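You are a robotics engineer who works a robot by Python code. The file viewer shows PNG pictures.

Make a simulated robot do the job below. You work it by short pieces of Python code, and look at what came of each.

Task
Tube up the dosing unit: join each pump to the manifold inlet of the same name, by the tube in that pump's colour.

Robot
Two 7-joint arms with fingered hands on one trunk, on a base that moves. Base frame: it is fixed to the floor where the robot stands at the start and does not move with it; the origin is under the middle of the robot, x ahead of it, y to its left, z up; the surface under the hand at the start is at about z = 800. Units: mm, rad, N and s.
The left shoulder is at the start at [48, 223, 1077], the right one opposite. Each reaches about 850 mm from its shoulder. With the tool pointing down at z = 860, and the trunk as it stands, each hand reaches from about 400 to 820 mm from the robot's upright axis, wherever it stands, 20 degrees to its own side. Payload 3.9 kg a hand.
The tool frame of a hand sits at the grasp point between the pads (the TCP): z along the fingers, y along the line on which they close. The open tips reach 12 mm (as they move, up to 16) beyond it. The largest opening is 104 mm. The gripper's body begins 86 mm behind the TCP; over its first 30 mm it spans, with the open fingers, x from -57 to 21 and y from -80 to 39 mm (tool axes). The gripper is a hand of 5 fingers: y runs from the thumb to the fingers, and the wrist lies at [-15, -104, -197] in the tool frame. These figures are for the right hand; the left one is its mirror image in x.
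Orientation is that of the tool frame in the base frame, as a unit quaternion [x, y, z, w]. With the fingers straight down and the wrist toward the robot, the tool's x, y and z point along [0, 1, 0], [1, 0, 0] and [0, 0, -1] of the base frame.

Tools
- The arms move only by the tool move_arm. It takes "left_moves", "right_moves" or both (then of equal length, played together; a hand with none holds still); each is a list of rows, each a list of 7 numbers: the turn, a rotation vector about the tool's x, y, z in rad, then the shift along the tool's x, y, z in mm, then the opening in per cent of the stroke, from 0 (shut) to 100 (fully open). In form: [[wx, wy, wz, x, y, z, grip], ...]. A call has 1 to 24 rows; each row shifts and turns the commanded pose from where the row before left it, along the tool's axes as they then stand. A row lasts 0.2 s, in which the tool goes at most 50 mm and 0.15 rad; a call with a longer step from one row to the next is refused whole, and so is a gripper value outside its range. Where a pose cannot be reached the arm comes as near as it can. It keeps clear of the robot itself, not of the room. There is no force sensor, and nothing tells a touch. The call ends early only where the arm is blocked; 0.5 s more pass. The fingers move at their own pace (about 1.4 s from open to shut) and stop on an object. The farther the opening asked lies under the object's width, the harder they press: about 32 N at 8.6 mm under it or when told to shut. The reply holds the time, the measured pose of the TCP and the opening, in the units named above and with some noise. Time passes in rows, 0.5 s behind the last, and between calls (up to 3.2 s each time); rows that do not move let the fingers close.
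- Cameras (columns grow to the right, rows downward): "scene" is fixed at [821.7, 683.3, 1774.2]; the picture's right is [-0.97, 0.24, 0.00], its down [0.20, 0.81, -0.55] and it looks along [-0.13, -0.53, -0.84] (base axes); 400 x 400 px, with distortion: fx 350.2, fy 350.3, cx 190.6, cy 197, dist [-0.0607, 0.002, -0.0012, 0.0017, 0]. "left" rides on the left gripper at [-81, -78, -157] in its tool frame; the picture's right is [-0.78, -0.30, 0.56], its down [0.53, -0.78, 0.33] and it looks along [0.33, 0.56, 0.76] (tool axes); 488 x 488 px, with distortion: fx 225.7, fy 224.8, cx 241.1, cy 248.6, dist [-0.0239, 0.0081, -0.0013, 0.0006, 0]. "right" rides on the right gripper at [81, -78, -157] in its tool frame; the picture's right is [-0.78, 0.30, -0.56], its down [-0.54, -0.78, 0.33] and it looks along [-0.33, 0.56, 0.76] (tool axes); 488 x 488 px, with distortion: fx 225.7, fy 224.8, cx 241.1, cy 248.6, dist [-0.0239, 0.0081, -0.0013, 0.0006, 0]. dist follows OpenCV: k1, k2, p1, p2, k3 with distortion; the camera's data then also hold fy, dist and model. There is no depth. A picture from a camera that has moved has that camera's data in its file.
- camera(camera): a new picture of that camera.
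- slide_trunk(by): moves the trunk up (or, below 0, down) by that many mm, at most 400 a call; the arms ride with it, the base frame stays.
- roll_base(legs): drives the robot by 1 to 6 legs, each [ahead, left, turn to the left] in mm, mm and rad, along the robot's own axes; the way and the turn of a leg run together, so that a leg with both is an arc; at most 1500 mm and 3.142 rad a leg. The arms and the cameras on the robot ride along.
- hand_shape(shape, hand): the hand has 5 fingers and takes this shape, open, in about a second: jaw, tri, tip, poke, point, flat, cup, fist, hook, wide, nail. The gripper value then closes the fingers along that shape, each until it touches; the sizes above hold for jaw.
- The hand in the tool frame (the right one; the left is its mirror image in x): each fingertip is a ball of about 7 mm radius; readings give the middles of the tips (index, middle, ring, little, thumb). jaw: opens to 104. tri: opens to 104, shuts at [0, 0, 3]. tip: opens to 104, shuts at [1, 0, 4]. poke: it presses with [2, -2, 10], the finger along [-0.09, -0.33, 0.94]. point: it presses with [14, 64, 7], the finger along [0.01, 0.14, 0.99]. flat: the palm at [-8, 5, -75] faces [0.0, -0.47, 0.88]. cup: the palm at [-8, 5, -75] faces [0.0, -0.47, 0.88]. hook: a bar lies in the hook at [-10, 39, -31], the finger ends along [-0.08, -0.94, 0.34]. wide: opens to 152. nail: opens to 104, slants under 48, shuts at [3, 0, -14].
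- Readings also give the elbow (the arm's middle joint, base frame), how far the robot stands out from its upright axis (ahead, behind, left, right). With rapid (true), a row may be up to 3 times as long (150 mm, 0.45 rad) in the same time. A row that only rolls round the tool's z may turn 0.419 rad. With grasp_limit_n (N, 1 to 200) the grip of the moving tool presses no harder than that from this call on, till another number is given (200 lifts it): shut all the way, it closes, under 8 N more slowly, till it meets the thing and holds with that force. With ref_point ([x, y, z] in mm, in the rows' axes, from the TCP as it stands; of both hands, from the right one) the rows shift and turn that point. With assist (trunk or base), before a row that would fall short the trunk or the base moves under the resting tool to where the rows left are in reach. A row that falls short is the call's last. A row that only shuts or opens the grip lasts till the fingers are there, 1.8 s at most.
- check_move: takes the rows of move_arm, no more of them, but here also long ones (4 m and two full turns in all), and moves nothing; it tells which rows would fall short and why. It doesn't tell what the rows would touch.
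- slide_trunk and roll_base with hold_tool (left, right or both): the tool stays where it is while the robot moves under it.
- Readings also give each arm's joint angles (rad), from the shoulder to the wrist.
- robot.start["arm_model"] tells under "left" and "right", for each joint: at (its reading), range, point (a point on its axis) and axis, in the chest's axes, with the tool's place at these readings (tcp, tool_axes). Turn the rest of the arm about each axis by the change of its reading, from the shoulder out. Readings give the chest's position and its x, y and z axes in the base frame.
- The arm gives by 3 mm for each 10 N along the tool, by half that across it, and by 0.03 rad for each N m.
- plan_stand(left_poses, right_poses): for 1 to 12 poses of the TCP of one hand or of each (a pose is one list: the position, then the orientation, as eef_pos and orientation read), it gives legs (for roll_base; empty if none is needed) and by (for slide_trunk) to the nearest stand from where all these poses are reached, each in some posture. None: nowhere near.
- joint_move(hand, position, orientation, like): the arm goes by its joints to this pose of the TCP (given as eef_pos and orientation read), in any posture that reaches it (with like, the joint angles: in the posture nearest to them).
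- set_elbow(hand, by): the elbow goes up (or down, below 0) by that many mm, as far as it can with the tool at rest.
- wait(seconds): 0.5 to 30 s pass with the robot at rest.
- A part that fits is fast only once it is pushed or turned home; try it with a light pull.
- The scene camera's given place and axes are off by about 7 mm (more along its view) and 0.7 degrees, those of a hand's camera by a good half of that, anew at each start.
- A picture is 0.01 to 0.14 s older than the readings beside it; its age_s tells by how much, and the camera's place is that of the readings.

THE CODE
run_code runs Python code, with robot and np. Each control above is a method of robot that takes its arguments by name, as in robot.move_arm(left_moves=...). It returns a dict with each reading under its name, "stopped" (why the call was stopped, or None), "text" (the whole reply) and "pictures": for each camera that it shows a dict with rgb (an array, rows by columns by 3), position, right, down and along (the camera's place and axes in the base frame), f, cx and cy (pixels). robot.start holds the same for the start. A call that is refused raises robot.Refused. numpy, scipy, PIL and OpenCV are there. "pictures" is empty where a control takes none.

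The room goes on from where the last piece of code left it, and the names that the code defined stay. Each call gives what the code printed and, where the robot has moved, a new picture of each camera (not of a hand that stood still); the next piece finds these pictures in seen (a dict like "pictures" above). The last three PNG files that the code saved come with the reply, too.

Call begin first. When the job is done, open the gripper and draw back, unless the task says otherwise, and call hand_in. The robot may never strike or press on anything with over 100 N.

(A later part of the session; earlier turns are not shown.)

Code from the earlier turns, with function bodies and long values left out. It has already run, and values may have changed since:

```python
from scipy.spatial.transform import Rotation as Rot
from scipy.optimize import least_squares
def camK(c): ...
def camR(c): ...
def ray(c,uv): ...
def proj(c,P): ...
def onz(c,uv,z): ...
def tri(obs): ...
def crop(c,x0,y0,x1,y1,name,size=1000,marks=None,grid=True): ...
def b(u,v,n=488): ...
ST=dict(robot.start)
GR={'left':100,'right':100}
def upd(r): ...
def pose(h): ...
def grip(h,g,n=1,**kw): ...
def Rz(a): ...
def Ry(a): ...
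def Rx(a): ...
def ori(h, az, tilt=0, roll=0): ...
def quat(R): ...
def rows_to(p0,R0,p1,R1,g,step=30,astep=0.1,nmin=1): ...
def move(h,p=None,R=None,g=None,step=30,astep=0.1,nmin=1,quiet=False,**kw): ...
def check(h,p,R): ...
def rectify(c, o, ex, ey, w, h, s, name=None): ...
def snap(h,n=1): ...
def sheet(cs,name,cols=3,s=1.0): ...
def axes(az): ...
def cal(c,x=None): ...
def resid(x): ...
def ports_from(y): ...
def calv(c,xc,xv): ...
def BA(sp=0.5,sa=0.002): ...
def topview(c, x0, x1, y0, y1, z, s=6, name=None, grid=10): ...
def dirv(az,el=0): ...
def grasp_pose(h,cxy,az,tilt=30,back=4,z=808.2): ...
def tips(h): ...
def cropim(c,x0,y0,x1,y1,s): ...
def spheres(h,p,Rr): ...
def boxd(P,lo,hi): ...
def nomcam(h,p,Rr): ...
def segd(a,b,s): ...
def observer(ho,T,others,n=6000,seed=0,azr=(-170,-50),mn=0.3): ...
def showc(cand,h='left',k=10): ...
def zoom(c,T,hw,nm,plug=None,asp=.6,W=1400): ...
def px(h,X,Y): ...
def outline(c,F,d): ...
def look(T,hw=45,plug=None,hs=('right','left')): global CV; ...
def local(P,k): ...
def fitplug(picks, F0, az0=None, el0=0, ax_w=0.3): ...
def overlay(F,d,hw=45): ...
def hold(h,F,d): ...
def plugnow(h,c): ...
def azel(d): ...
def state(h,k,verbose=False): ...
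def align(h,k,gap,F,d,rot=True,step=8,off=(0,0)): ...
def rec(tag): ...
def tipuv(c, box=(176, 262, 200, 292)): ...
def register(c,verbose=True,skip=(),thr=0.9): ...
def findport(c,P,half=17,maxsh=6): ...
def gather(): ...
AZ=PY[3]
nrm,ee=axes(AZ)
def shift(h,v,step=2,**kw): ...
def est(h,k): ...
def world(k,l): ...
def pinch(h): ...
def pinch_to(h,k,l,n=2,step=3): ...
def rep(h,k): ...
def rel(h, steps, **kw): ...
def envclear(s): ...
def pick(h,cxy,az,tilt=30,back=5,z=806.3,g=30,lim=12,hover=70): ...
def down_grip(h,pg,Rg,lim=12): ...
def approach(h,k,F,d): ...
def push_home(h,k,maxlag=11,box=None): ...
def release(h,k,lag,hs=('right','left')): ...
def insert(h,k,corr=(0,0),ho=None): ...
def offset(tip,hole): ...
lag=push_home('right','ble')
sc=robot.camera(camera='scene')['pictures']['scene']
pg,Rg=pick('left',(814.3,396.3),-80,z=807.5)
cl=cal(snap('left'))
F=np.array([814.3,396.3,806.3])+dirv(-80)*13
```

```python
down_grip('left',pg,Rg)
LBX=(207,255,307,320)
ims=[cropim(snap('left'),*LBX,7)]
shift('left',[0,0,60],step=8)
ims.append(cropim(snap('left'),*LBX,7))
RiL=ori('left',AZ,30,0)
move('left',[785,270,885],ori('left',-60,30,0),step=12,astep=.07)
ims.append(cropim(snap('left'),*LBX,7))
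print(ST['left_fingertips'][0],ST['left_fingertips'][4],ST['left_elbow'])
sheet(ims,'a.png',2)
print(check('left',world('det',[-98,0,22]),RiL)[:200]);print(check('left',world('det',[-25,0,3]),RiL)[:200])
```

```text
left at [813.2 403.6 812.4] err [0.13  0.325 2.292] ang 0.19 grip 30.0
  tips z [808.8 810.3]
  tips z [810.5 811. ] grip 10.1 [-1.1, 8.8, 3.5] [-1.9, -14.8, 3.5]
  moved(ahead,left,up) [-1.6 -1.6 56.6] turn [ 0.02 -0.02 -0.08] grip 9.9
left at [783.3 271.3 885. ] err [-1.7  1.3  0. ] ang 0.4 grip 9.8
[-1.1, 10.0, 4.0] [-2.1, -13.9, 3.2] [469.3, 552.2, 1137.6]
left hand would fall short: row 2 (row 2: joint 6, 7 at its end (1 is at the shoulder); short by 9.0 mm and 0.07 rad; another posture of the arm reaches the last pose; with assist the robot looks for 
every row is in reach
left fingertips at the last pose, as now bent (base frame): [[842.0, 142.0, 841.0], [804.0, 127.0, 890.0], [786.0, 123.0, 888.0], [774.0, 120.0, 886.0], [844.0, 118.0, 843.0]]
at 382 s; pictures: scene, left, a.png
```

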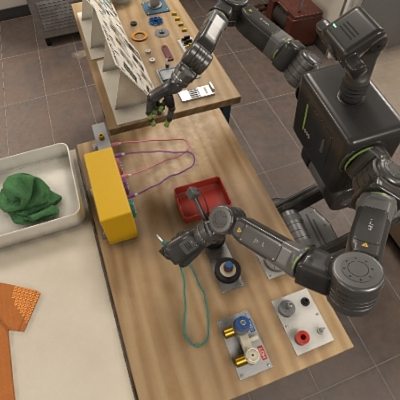

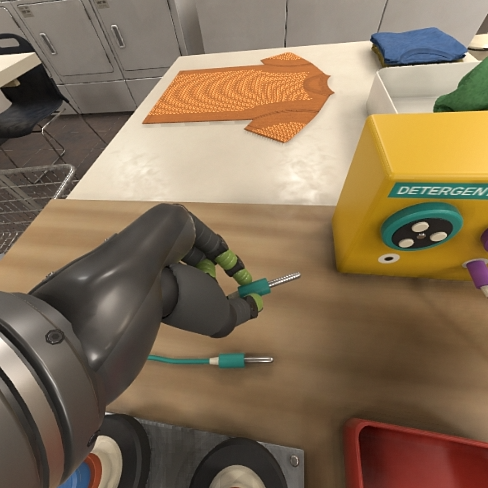

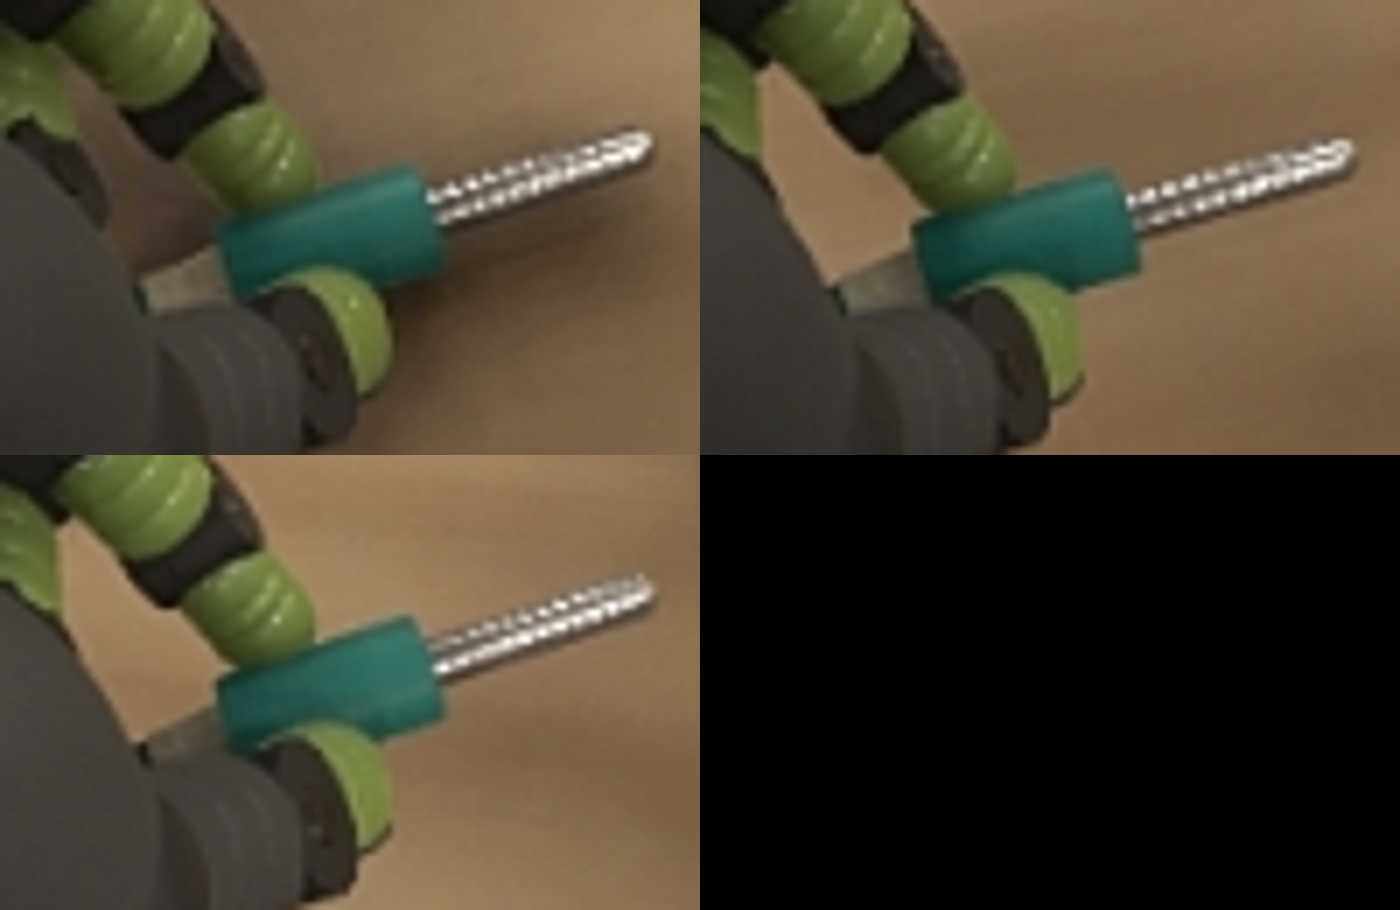

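```python
print(ST['left_joint angles'])
def checkpath(h,wps):
    p0,R0=pose(h);rows=[]
    for p,Rr in wps:
        rows+=rows_to(p0,R0,p,Rr,GR[h],70,0.3);p0,R0=np.array(p,float),Rr
    t=robot.check_move(**{h+'_moves':rows})['text'];return t.split('\n')[0][:330]
for ro in (0,10,20):
    for tl in (25,30,35):
        Rr=ori('left',AZ,tl,ro)
        print(ro,tl,checkpath('left',[(world('det',[-98,0,22]),Rr),(world('det',[-60,0,3]),Rr),(world('det',[-22,0,3]),Rr)]))
```

```text
[2.026, 0.833, -2.059, 1.93, 0.85, -0.923, 2.131]
0 25 every row is in reach
0 30 left hand would fall short: row 4 (row 4: joint 6, 7 at its end (1 is at the shoulder); short by 9.0 mm and 0.07 rad; another posture of the arm reaches the last pose; with assist the robot looks for a place from which the rows are in reach)
0 35 left hand would fall short: row 4 (row 4: joint 6, 7 at its end (1 is at the shoulder); short by 18.0 mm and 0.14 rad; another posture of the arm reaches the last pose; with assist the robot looks for a place from which the rows are in reach)
10 25 every row is in reach
10 30 left hand would fall short: row 4 (row 4: joint 6, 7 at its end (1 is at the shoulder); short by 8.0 mm and 0.07 rad; another posture of the arm reaches the last pose; with assist the robot looks for a place from which the rows are in reach)
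10 35 left hand would fall short: row 4 (row 4: joint 6, 7 at its end (1 is at the shoulder); short by 16.0 mm and 0.122 rad; another posture of the arm reaches the last pose; with assist the robot looks for a place from which the rows are in reach)
20 25 every row is in reach
20 30 left hand would fall short: row 4 (row 4: joint 6, 7 at its end (1 is at the shoulder); short by 4.0 mm and 0.035 rad; another posture of the arm reaches the last pose; with assist the robot looks for a place from which the rows are in reach)
20 35 left hand would fall short: row 5 (row 5: joint 6, 7 at its end (1 is at the shoulder); short by 10.0 mm and 0.087 rad; another posture of the arm reaches the last pose; with assist the robot looks for a place from which the rows are in reach)
at 382 s; pictures: scene
```

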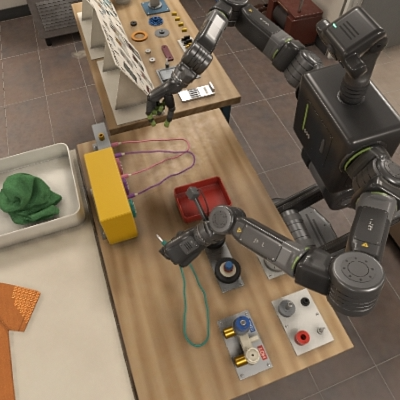

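```python
AM=robot.start['arm_model']
def fk(h,q,dbase=(0,0,0),dyaw=0):
    m=AM[h];T=np.eye(4);pts=[]
    for i in range(7):
        a=np.array(m['axis'][i]);a/=np.linalg.norm(a);p=np.array(m['point'][i]);pts.append(T[:3,:3]@p+T[:3,3])
        Q=Rot.from_rotvec(a*(q[i]-m['at'][i])).as_matrix();M=np.eye(4);M[:3,:3]=Q;M[:3,3]=p-Q@p;T=T@M
    C=Rz(dyaw)@np.array(ST['chest axes']).T;o=np.array(ST['chest position'])+dbase
    return o+C@(T[:3,:3]@m['tcp']+T[:3,3]),C@T[:3,:3]@np.array(m['tool_axes']).T,o+np.array(pts)@C.T
q0=np.array(ST['left_joint angles']);p_,R_,pts=fk('left',q0);print(p_-pose('left')[0],np.degrees(Rot.from_matrix(R_.T@pose('left')[1]).magnitude()),pts[3],ST['left_elbow'])
def ik(h,p,Rr,q0,ez=None,**kw):
    def res(q):
        a,B,pts=fk(h,q,**kw);r=np.r_[a-p,200*Rot.from_matrix(B.T@Rr).as_rotvec(),0.05*(q-q0)]
        return r if ez is None else np.r_[r,0.3*(pts[3][2]-ez)]
    s=least_squares(res,q0);return s.x,fk(h,s.x,**kw)[2][3]
for db in [(0,0,0),(-60,0,0),(0,-100,0),(0,100,0),(0,0,-80),(0,0,80)]:
    for ez in (1000,1080,1160):
        q=q0.copy();p0,R0=pose('left')
        for f_ in np.linspace(.2,1,5):
            Rt=R0@Rot.from_rotvec(f_*Rot.from_matrix(R0.T@RiL).as_rotvec()).as_matrix()
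            q,el=ik('left',p0+f_*(world('det',[-70,0,8])-p0),Rt,q,1137+f_*(ez-1137),dbase=db)
        print(db,ez,q.round(2),el.round())
```

```text
[-0.621 -1.171  1.724] 0.06709315012672824 [ 469.175  552.002 1138.133] [469.3, 552.2, 1137.6]
(0, 0, 0) 1000 [ 1.47 -0.04 -1.41  1.18  0.59 -2.1   2.82] [ 563.  287. 1000.]
(0, 0, 0) 1080 [ 1.74 -0.06 -1.84  1.18  1.1  -1.88  3.03] [ 571.  283. 1080.]
(0, 0, 0) 1160 [ 2.03 -0.21 -2.31  1.18  1.61 -1.54  3.11] [ 550.  237. 1160.]
(-60, 0, 0) 1000 [ 1.46 -0.18 -1.26  0.8   0.37 -1.93  2.59] [ 495.  244. 1000.]
(-60, 0, 0) 1080 [ 1.75 -0.19 -1.95  0.8   1.16 -1.71  2.82] [ 503.  241. 1080.]
(-60, 0, 0) 1160 [ 2.05 -0.52 -2.97  0.83  2.28 -1.24  2.77] [ 458.  156. 1150.]
(0, -100, 0) 1000 [ 1.47  0.26 -1.42  1.46  0.63 -2.09  2.81] [ 558.  285. 1000.]
(0, -100, 0) 1080 [ 1.74  0.24 -1.81  1.46  1.02 -1.88  3.02] [ 567.  281. 1080.]
(0, -100, 0) 1160 [ 2.01  0.12 -2.22  1.46  1.37 -1.58  3.14] [ 561.  244. 1160.]
(0, 100, 0) 1000 [ 1.43 -0.44 -1.22  0.67  0.3  -2.01  2.68] [ 524.  266. 1000.]
(0, 100, 0) 1080 [ 1.76 -0.45 -2.02  0.67  1.31 -1.78  2.92] [ 532.  262. 1080.]
(0, 100, 0) 1160 [ 2.05 -0.71 -2.91  0.75  2.35 -1.38  2.85] [ 483.  205. 1139.]
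(0, 0, -80) 1000 [ 1.72 -0.03 -1.53  1.2   0.9  -2.11  2.86] [ 572.  291. 1000.]
(0, 0, -80) 1080 [ 2.   -0.08 -1.95  1.2   1.37 -1.84  3.  ] [ 558.  277. 1080.]
(0, 0, -80) 1160 [ 2.35 -0.37 -2.59  1.2   2.06 -1.36  2.93] [ 497.  194. 1160.]
(0, 0, 80) 1000 [ 1.19 -0.1  -1.21  1.08  0.18 -2.03  2.69] [ 530.  269. 1000.]
(0, 0, 80) 1080 [ 1.49 -0.07 -1.72  1.08  0.81 -1.88  2.99] [ 562.  279. 1080.]
(0, 0, 80) 1160 [ 1.76 -0.19 -2.21  1.08  1.35 -1.59  3.15] [ 564.  245. 1160.]
at 382 s; pictures: none, as the robot has not moved
```

```python
move('left',[800,240,885],ori('left',-45,30,0),step=12,astep=.07)
r=upd(robot.roll_base(legs=[[-45,0,0]]));print(ST['robot x, y, heading'],pose('left')[0])
for ro in (0,10):
    for tl in (25,30,33):
        Rr=ori('left',AZ,tl,ro)
        print(ro,tl,checkpath('left',[(world('det',[-92,0,20]),Rr),(world('det',[-60,0,3]),Rr),(world('det',[-20,0,3]),Rr)]))
```

```text
left at [801.7 238.7 884.7] err [ 1.7 -1.3 -0.3] ang 0.58 grip 9.8
[149.8, 101.2, 0.001] [754.6 240.2 884.3]
0 25 left hand would fall short: row 5 (row 5: joint 2 at its end (1 is at the shoulder); short by 6.0 mm and 0.0 rad; the last pose is in reach with the trunk moved by -150.0 mm; with assist the robot looks for a place from which the rows are in reach)
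0 30 every row is in reach
0 33 every row is in reach
10 25 every row is in reach
10 30 every row is in reach
10 33 every row is in reach
at 385 s; pictures: scene, right, left
```

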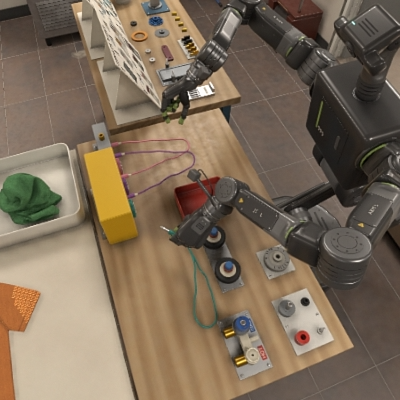

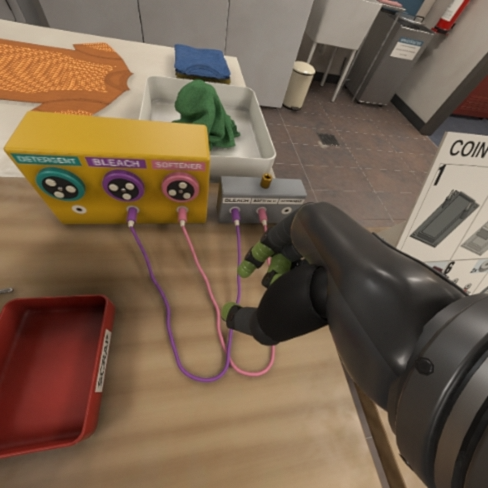

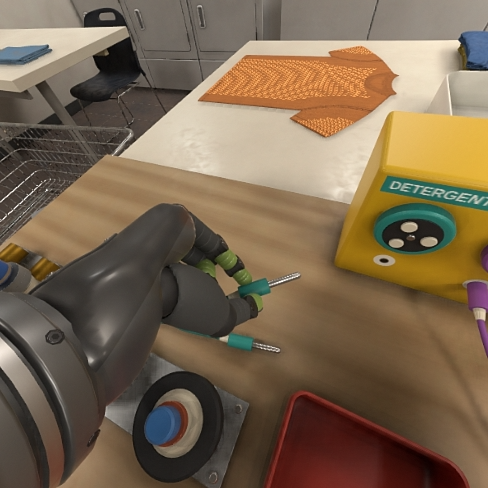

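```python
RiL=ori('left',AZ,30,10)
move('left',world('det',[-95,40,40]),ori('left',-15,30,5),step=12,astep=.07)
move('left',world('det',[-90,0,20]),RiL,step=10,astep=.06);print(ST['left_elbow'],ST['left_joint angles'])
po,Ro=np.array([770,-125,930]),ori('right',120,12,-30)
sL=spheres('left',*pose('left'));sR=spheres('right',po,Ro)
print(envclear(sR),(np.linalg.norm(sL[:,None,:3]-sR[None,:,:3],axis=2)-sL[:,None,3]-sR[None,:,3]).min(),sR[-3:].round())
print(check('right',po,Ro)[:200])
```

```text
left at [766.7 166.  882.5] err [2.095 1.203 1.138] ang 0.39 grip 9.8
left at [770.9 122.6 859.6] err [-2.276 -2.808 -1.762] ang 0.45 grip 8.5
[526.9, 307.9, 1075.9] [1.73, 0.023, -1.716, 1.196, 1.07, -1.787, 3.019]
83.14975960938105 121.13812681685064 [[ 638. -266. 1042.   58.]
 [ 614. -161. 1039.   28.]
 [ 625. -192. 1036.   20.]]
every row is in reach
right fingertips at the last pose, as now bent (base frame): [[786.0, -112.0, 937.0], [757.0, -150.0, 967.0], [761.0, -169.0, 969.0], [765.0, -182.0, 972.0], [756.0, -130.0, 918.
at 391 s; pictures: scene, left
```

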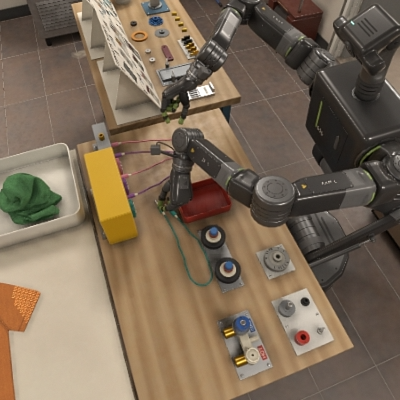

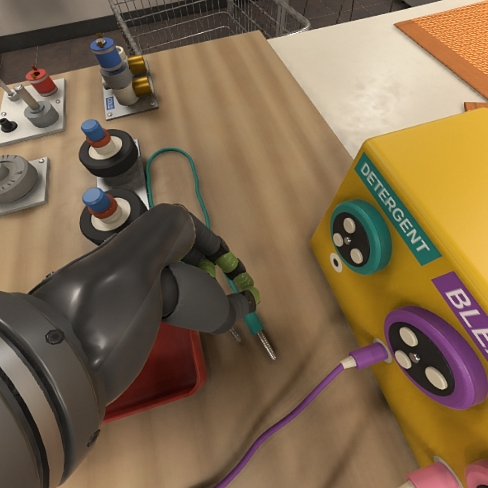

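```python
r=upd(robot.wait(seconds=0.5));print(ST['left_grip_width'],ST['left_fingertips'],ST['left_joint angles'])
cl=cal(snap('left'));crop(cl,180,230,320,380,'a.png',1000)
cr=cal(snap('right'));crop(cr,0,200,160,400,'b.png',1000)
```

```text
0.0 [[-0.7, 4.7, 4.5], [7.9, -3.3, -46.9], [24.5, -6.9, -54.9], [35.9, -7.8, -60.8], [0.0, -7.0, 2.9]] [1.728, 0.023, -1.716, 1.194, 1.068, -1.787, 3.018]
at 391 s; pictures: scene, left, a.png, b.png
```

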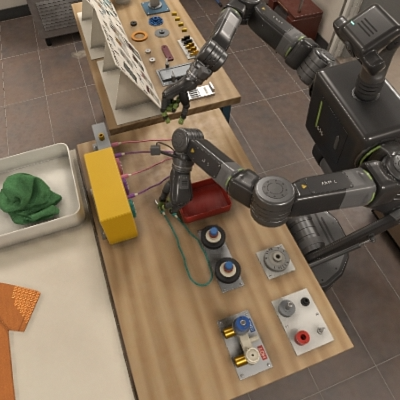

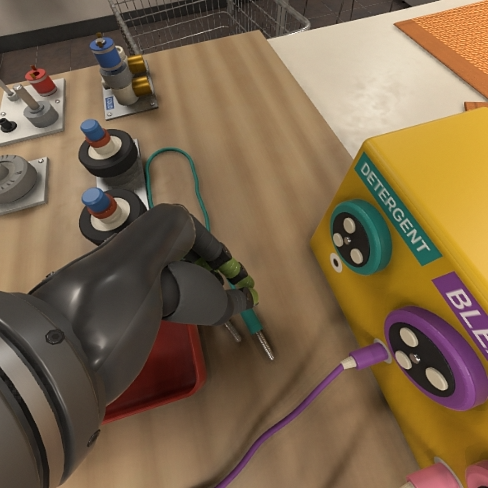

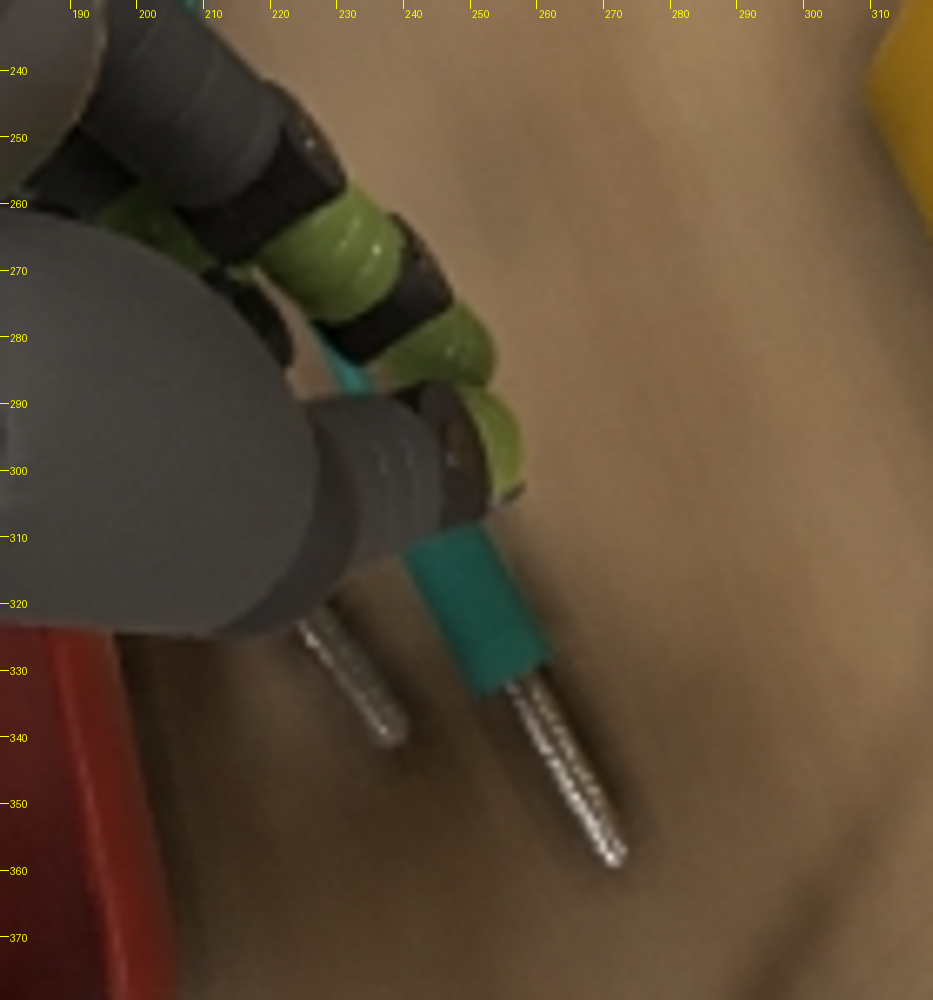

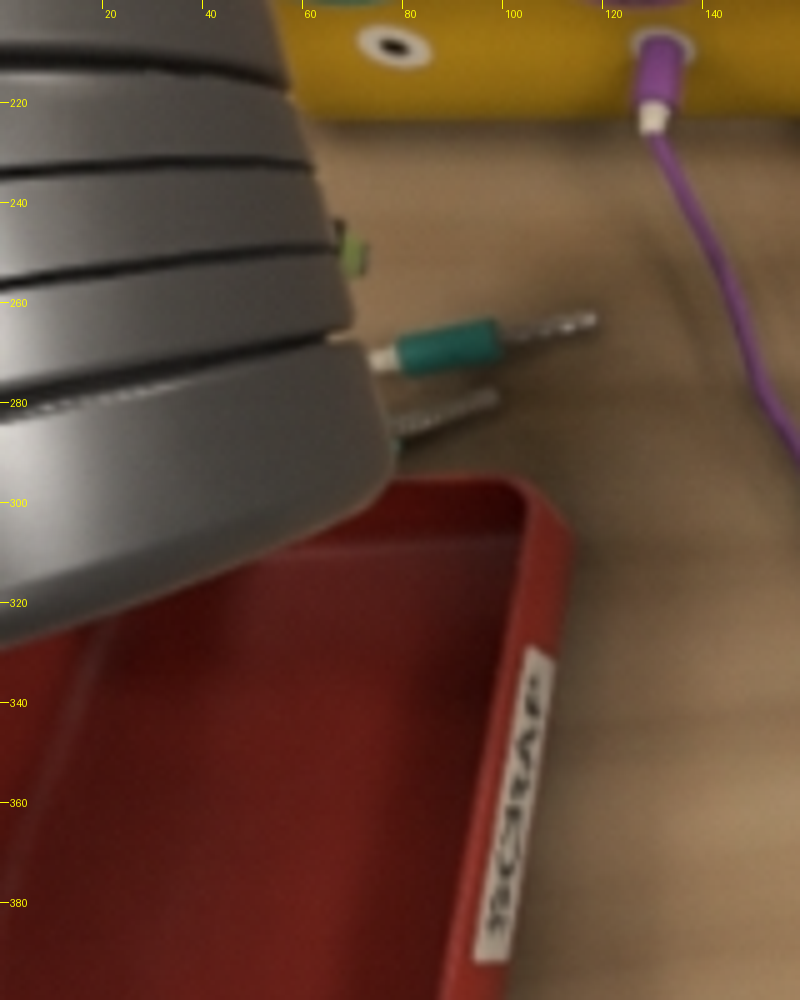

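```python
grip('left',30)
move('left',[770,150,920],ori('left',-20,28,0),step=20)
move('left',[765,200,920],ori('left',-75,28,0),step=20)
cl=register(snap('left'));cr=register(snap('right'))
sheet([topview(c,680,850,40,240,806.3,3.5) for c in (cl,cr)],'a.png',2)
sc=robot.camera(camera='scene')['pictures']['scene'];crop(sc,100,150,280,330,'c.png',900)
```

```text
left at [769.7 151.6 921.5] err [-0.3  1.6  1.5] ang 0.23 grip 31.8
left at [766.7 199.  918.6] err [ 1.7 -1.  -1.4] ang 0.49 grip 31.8
left {'det': 0.99} corr [-0.3 -0.1 -0.2 -0.1 -0.3  0.2] res 0.03
right {'det': 0.99, 'm3': 0.99} corr [-0.1  0.5 -0.3 -1.1 -0.5 -0.2] res 0.07
at 396 s; pictures: scene, left, a.png, c.png
```

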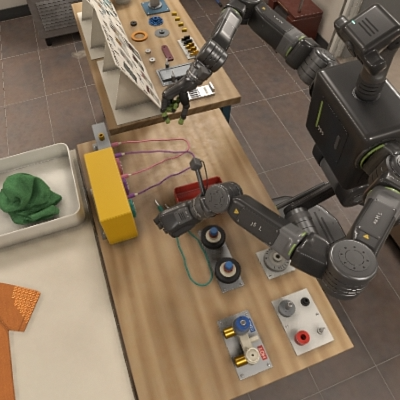

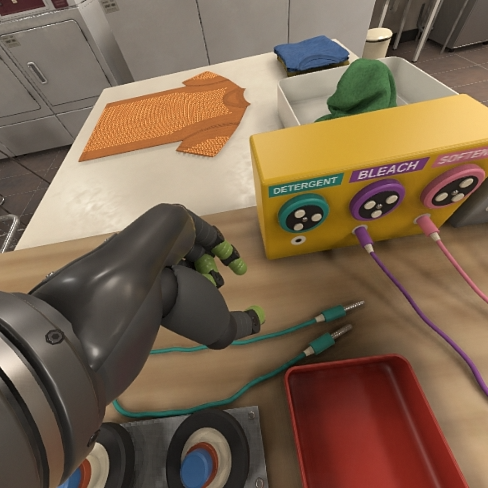

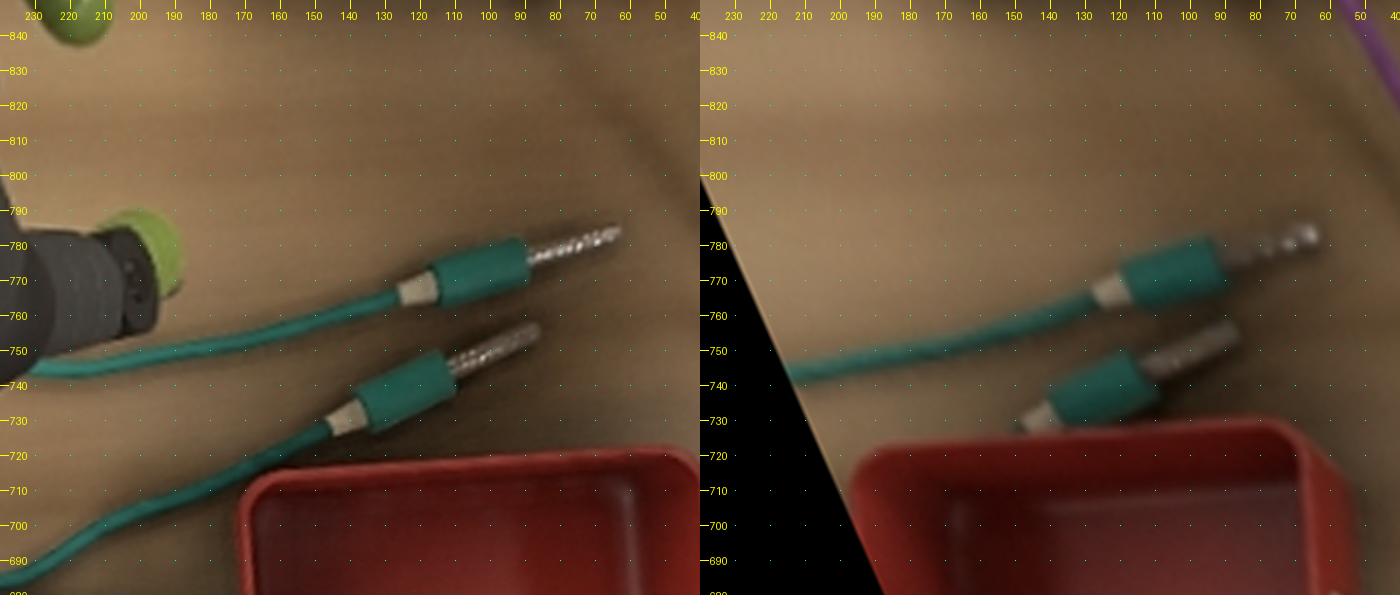

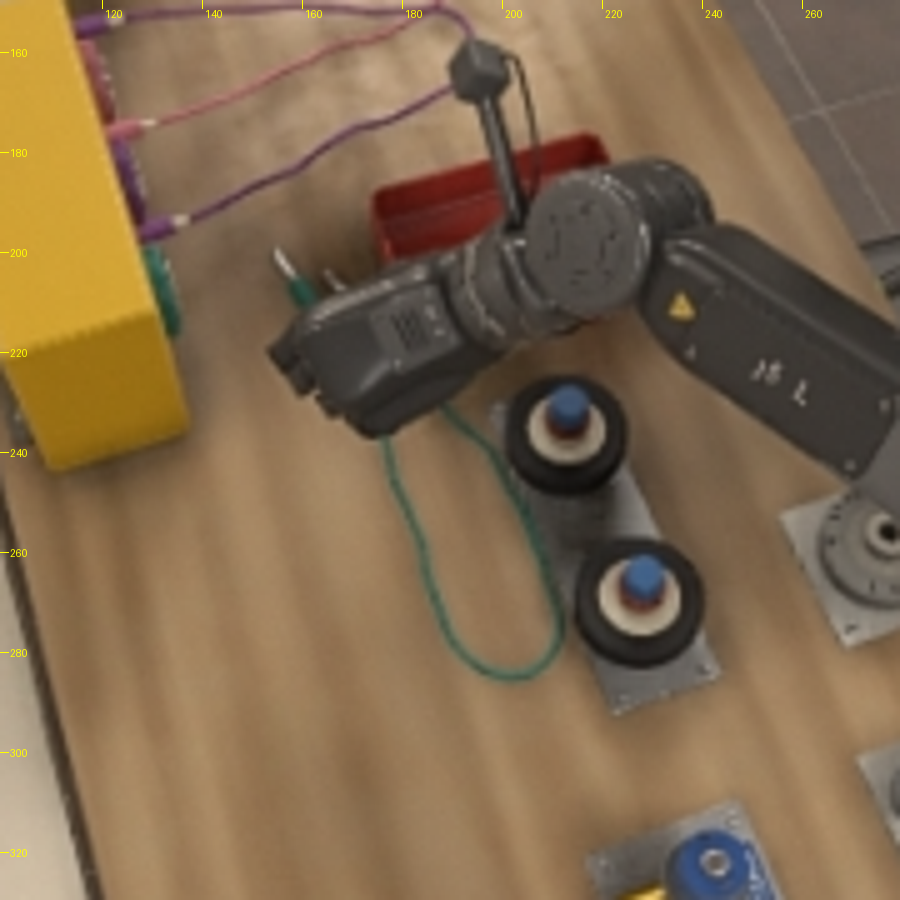

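```python
cA=np.array([772.3,102.3]);azA=-74
pg,Rg=grasp_pose('left',cA,azA,27,5,807.0)
lat=np.array([np.cos(np.radians(azA+90)),np.sin(np.radians(azA+90)),0])
print(checkpath('left',[(pg+[0,0,70],Rg),(pg,Rg)]))
move('left',pg+[0,0,70]+lat*2,Rg,g=20)
move('left',pg+[0,0,25]+lat*2,Rg,step=12)
move('left',pg+[0,0,12]+lat*2,Rg,step=5)
print(ST['left_fingertips'],tips('left')[[0,4]])
cl=cal(snap('left'));F=np.r_[cA,806.3]+dirv(azA)*13
zoom(cl,F,70,'a.png',(F,dirv(azA)),asp=.8,W=1200)
cr=cal(snap('right'));zoom(cr,F,90,'b.png',asp=.8,W=1000)
```

```text
every row is in reach
left at [771.2 109.2 882.3] err [-1.109 -0.326  2.587] ang 0.33 grip 20.6
left at [773.6 111.1 833.2] err [ 1.291  1.574 -1.513] ang 0.2 grip 20.6
left at [770.3 108.8 822.2] err [-2.009 -0.726  0.487] ang 0.2 grip 20.6
[[-1.1, 16.9, 4.0], [9.1, -3.5, -46.3], [24.7, -6.5, -56.4], [37.4, -8.4, -62.1], [-0.1, -19.7, 3.0]] [[787.313 110.763 819.114]
 [751.752 102.001 819.582]]
at 401 s; pictures: scene, left, a.png, b.png
```

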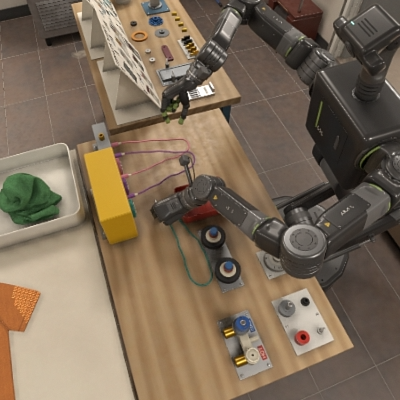

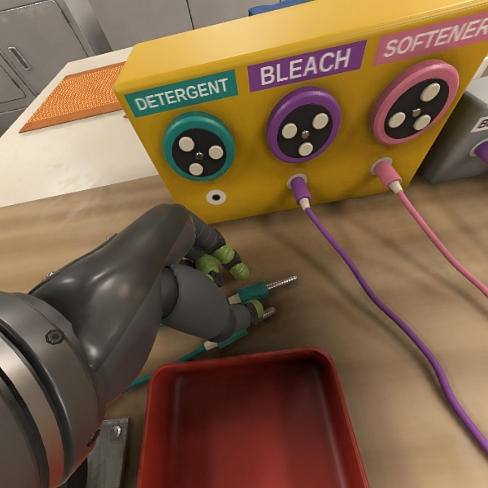

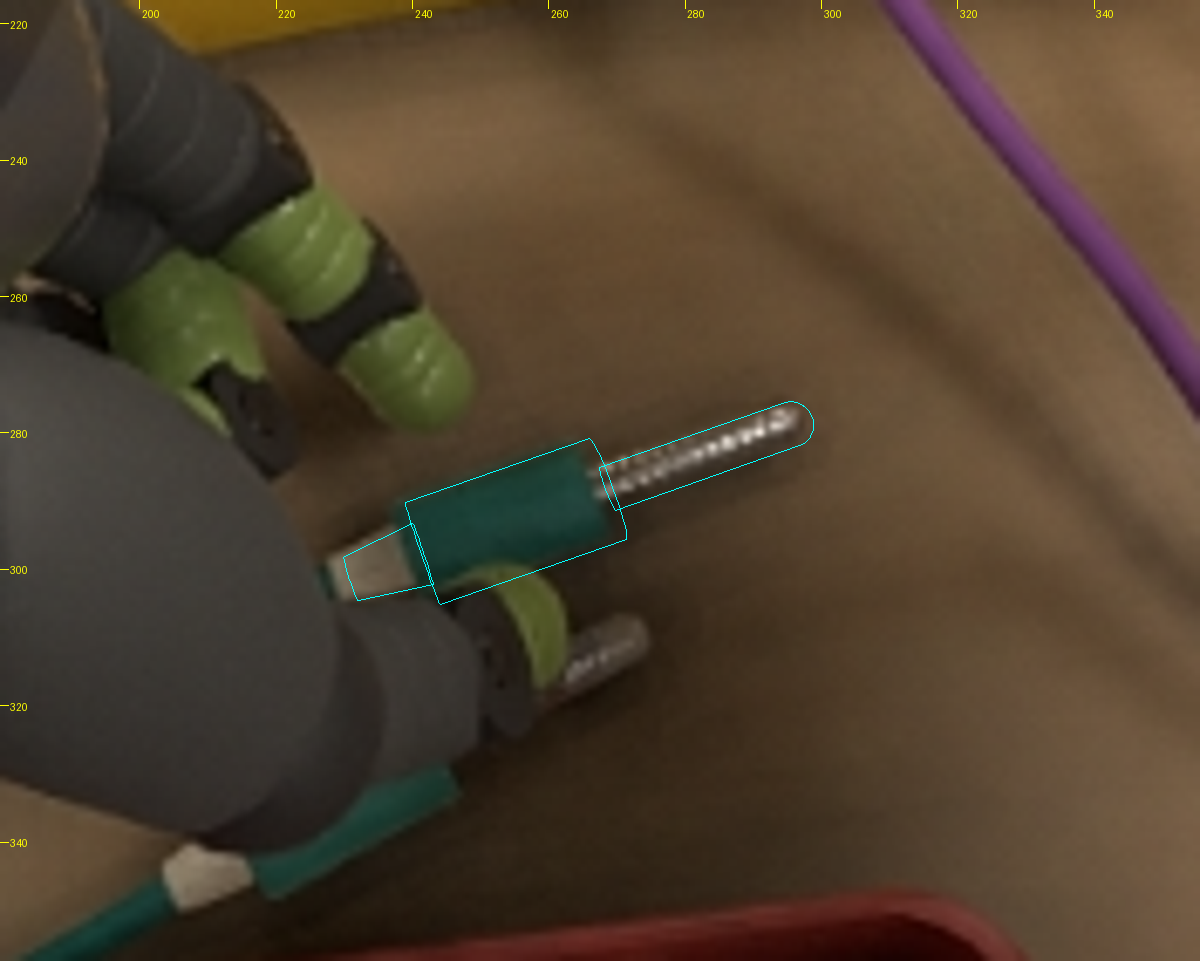

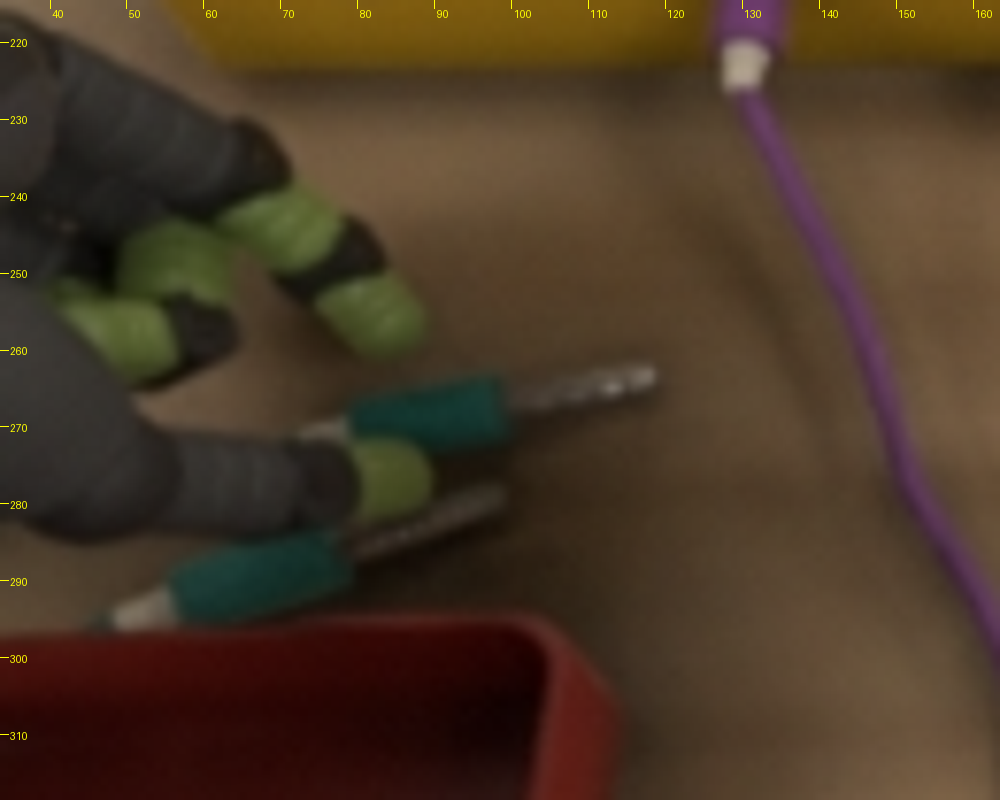

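```python
pg2=pg-dirv(azA)*1.2+lat*3.0
grip('left',16.5)
for i in range(2): move('left',pg2+[0,0,11],Rg,step=4)
print(tips('left')[[0,4]])
ims=[cropim(snap('left'),200,255,310,345,6)]
move('left',pg2+[0,0,4],Rg,step=2);print(tips('left')[[0,4]])
move('left',pg2+[0,0,-1],Rg,step=2);print(tips('left')[[0,4]])
ims.append(cropim(snap('left'),200,255,310,345,6))
ims.append(cropim(snap('right'),30,230,140,320,6))
sheet(ims,'a.png',2)
```

```text
left at [772.6 110.8 821.5] err [-0.339 -0.155  0.787] ang 0.46 grip 16.3
left at [774.9 112.1 820.4] err [ 1.961  1.145 -0.313] ang 0.22 grip 16.4
[[789.69  114.225 816.508]
 [760.036 106.258 818.022]]
left at [771.9 110.  812.7] err [-1.039 -0.955 -1.013] ang 0.36 grip 16.4
[[786.679 112.24  808.83 ]
 [757.074 104.078 810.279]]
left at [771.3 111.4 810. ] err [-1.639  0.445  1.287] ang 0.36 grip 18.1
[[782.067 112.644 807.276]
 [758.494 105.263 808.328]]
at 405 s; pictures: scene, left, a.png
```

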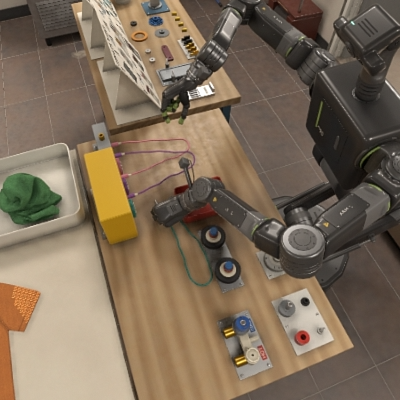

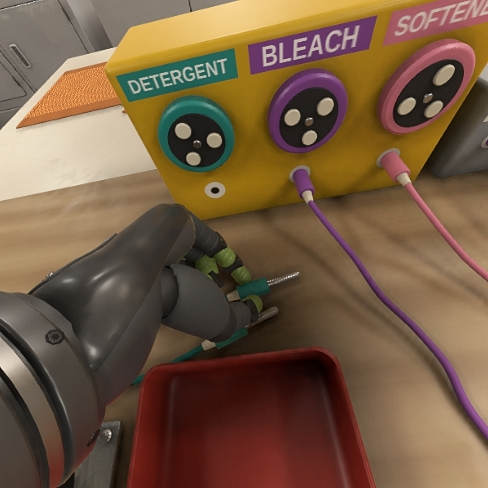

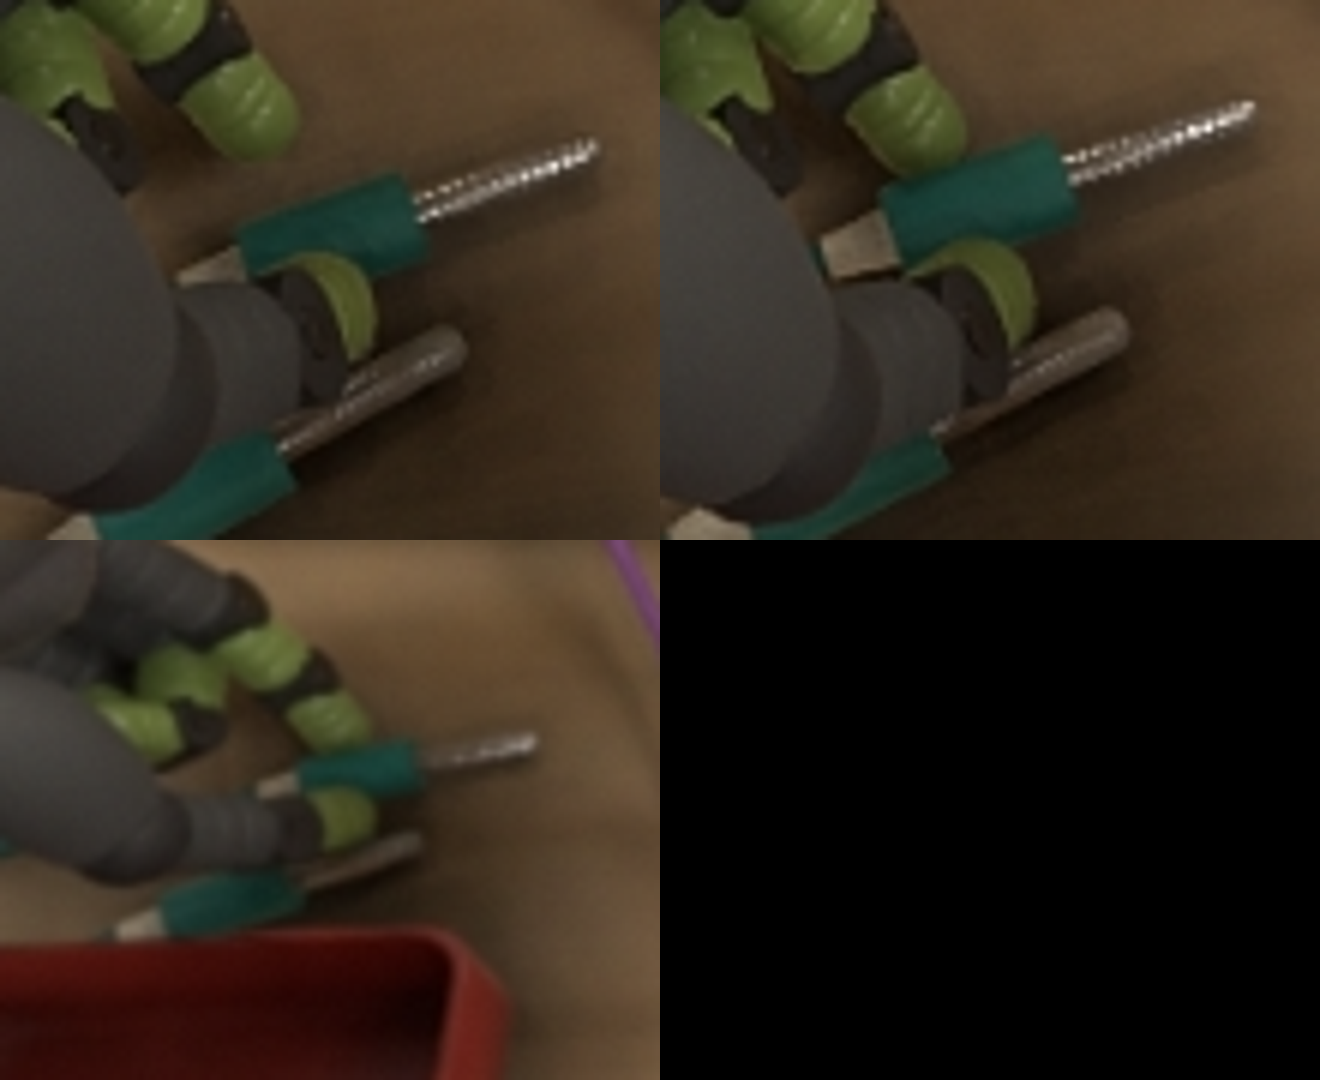

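```python
grip('left',0,grasp_limit_n=12);upd(robot.wait(seconds=1));print(ST['left_grip_width'],tips('left')[[0,4]])
ims=[]
def recL():
    ims.append(cropim(snap('left'),200,250,310,320,4.5));print('   ',ST['left_grip_width'],ST['left_fingertips'][0],ST['left_fingertips'][4],ST['left_joint angles'][5:])
recL()
shift('left',[3,2,25],step=6);recL()
shift('left',[3,8,25],step=6);recL()
for az,l in [(-55,[-82,-5,18]),(-35,[-85,0,18]),(-15,[-86,0,16])]:
    move('left',world('det',l),ori('left',az,27,0),step=8,astep=.06);recL()
sheet(ims,'a.png',3)
```

```text
14.7 [[781.8   112.081 808.307]
 [760.278 105.903 810.286]]
    14.7 [-1.0, 9.9, 2.8] [-1.8, -12.5, 1.1] [-0.911, 1.946]
  moved(ahead,left,up) [ 5.5  2.5 23.8] turn [ 0.09 -0.07  0.02] grip 9.2
    9.2 [-1.0, 10.9, 4.0] [-0.2, -11.7, 3.0] [-0.927, 1.915]
  moved(ahead,left,up) [ 3.8  6.1 26.1] turn [-0.09  0.07 -0.02] grip 8.8
    8.8 [-1.0, 10.9, 4.0] [-1.1, -11.6, 2.3] [-0.946, 1.862]
left at [780.7 120.4 858.6] err [-0.893 -0.746 -0.762] ang 0.45 grip 8.9
    8.9 [-1.0, 10.9, 4.0] [-1.8, -12.0, 2.8] [-1.23, 2.208]
left at [776.9 126.4 859. ] err [-1.256  0.544 -0.362] ang 0.22 grip 8.9
    8.9 [-1.0, 10.9, 4.0] [-1.8, -12.0, 2.8] [-1.503, 2.492]
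left at [778.5 125.7 856.3] err [ 1.34  -0.067 -1.062] ang 0.59 grip 9.1
    9.1 [-1.0, 10.9, 4.0] [-0.6, -11.8, 3.7] [-1.737, 2.681]
at 414 s; pictures: scene, left, a.png
```

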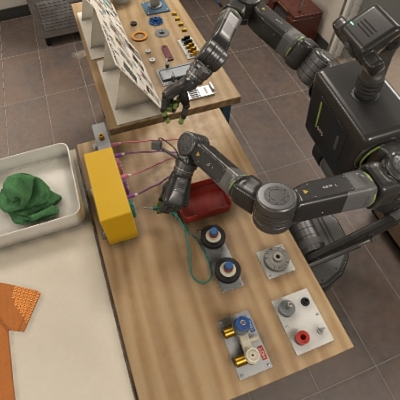

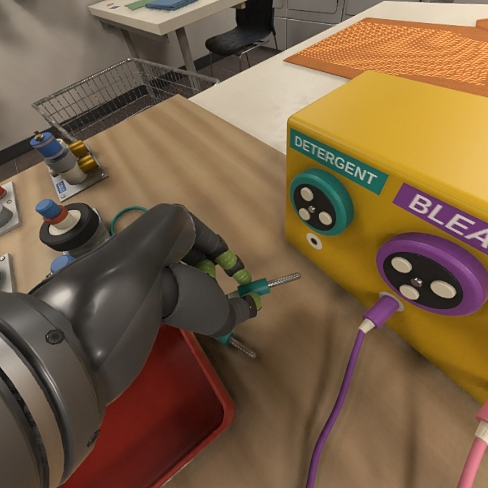

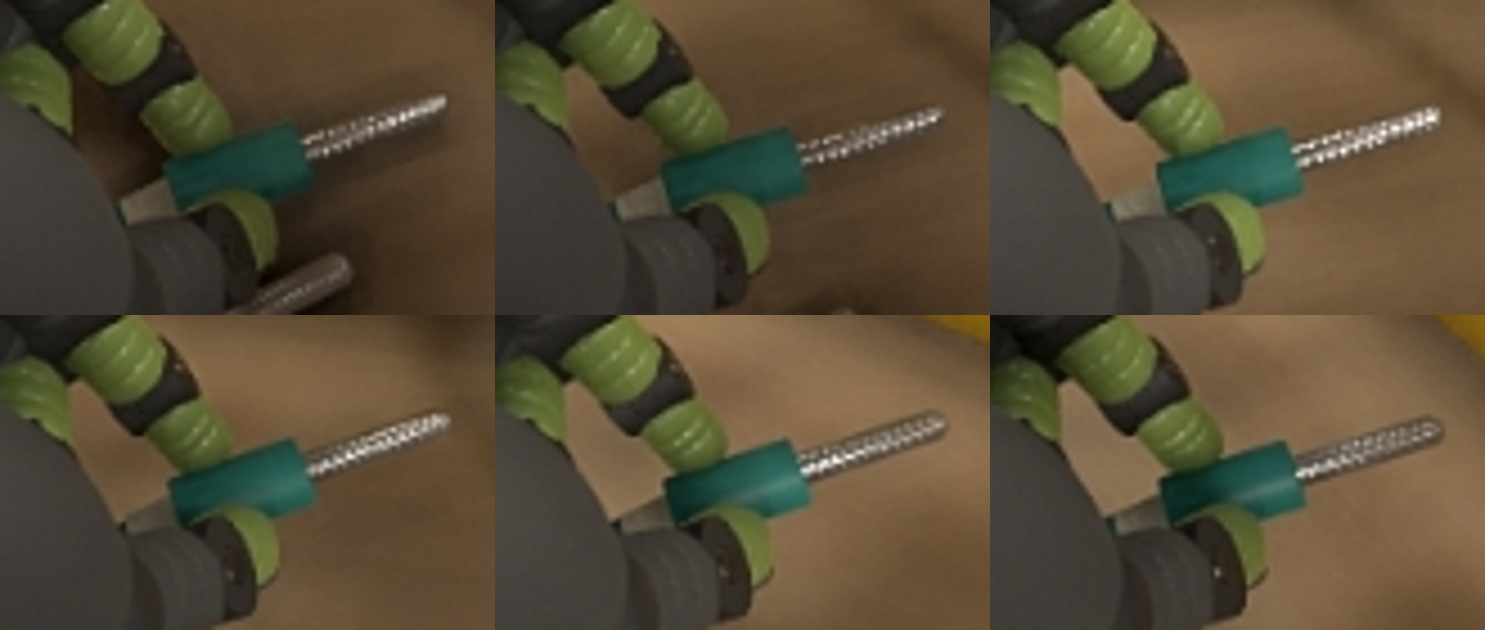

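```python
po,Ro=np.array([772,-125,925]),ori('right',120,12,-33)
sL=spheres('left',world('det',[-85,0,10]),ori('left',AZ,27,0));sR=spheres('right',po,Ro)
print(envclear(sR),(np.linalg.norm(sL[:,None,:3]-sR[None,:,:3],axis=2)-sL[:,None,3]-sR[None,:,3]).min())
print(checkpath('right',[(po,Ro)]))
move('right',po,Ro,step=20);print(ST['right_elbow'],ST['left_grip_width'])
look(pose('left')[0]+dirv(-15)*0,70,hs=('left','right'))
```

```text
82.08113076699692 98.24800580696606
every row is in reach
right at [ 774.2 -123.8  924.9] err [ 2.2  1.2 -0.1] ang 0.07 grip 24.5
[386.1, -379.3, 1158.3] 9.7
left {'det': 0.99} corr [-0.2 -0.6 -0.3  0.1 -0.2  0.3] res 0.04
right {'det': 0.99, 'm3': 0.99} corr [-0.9  0.7 -0.6 -0.5 -0.7 -1.1] res 0.06
at 418 s; pictures: scene, right, a.png, b.png
```

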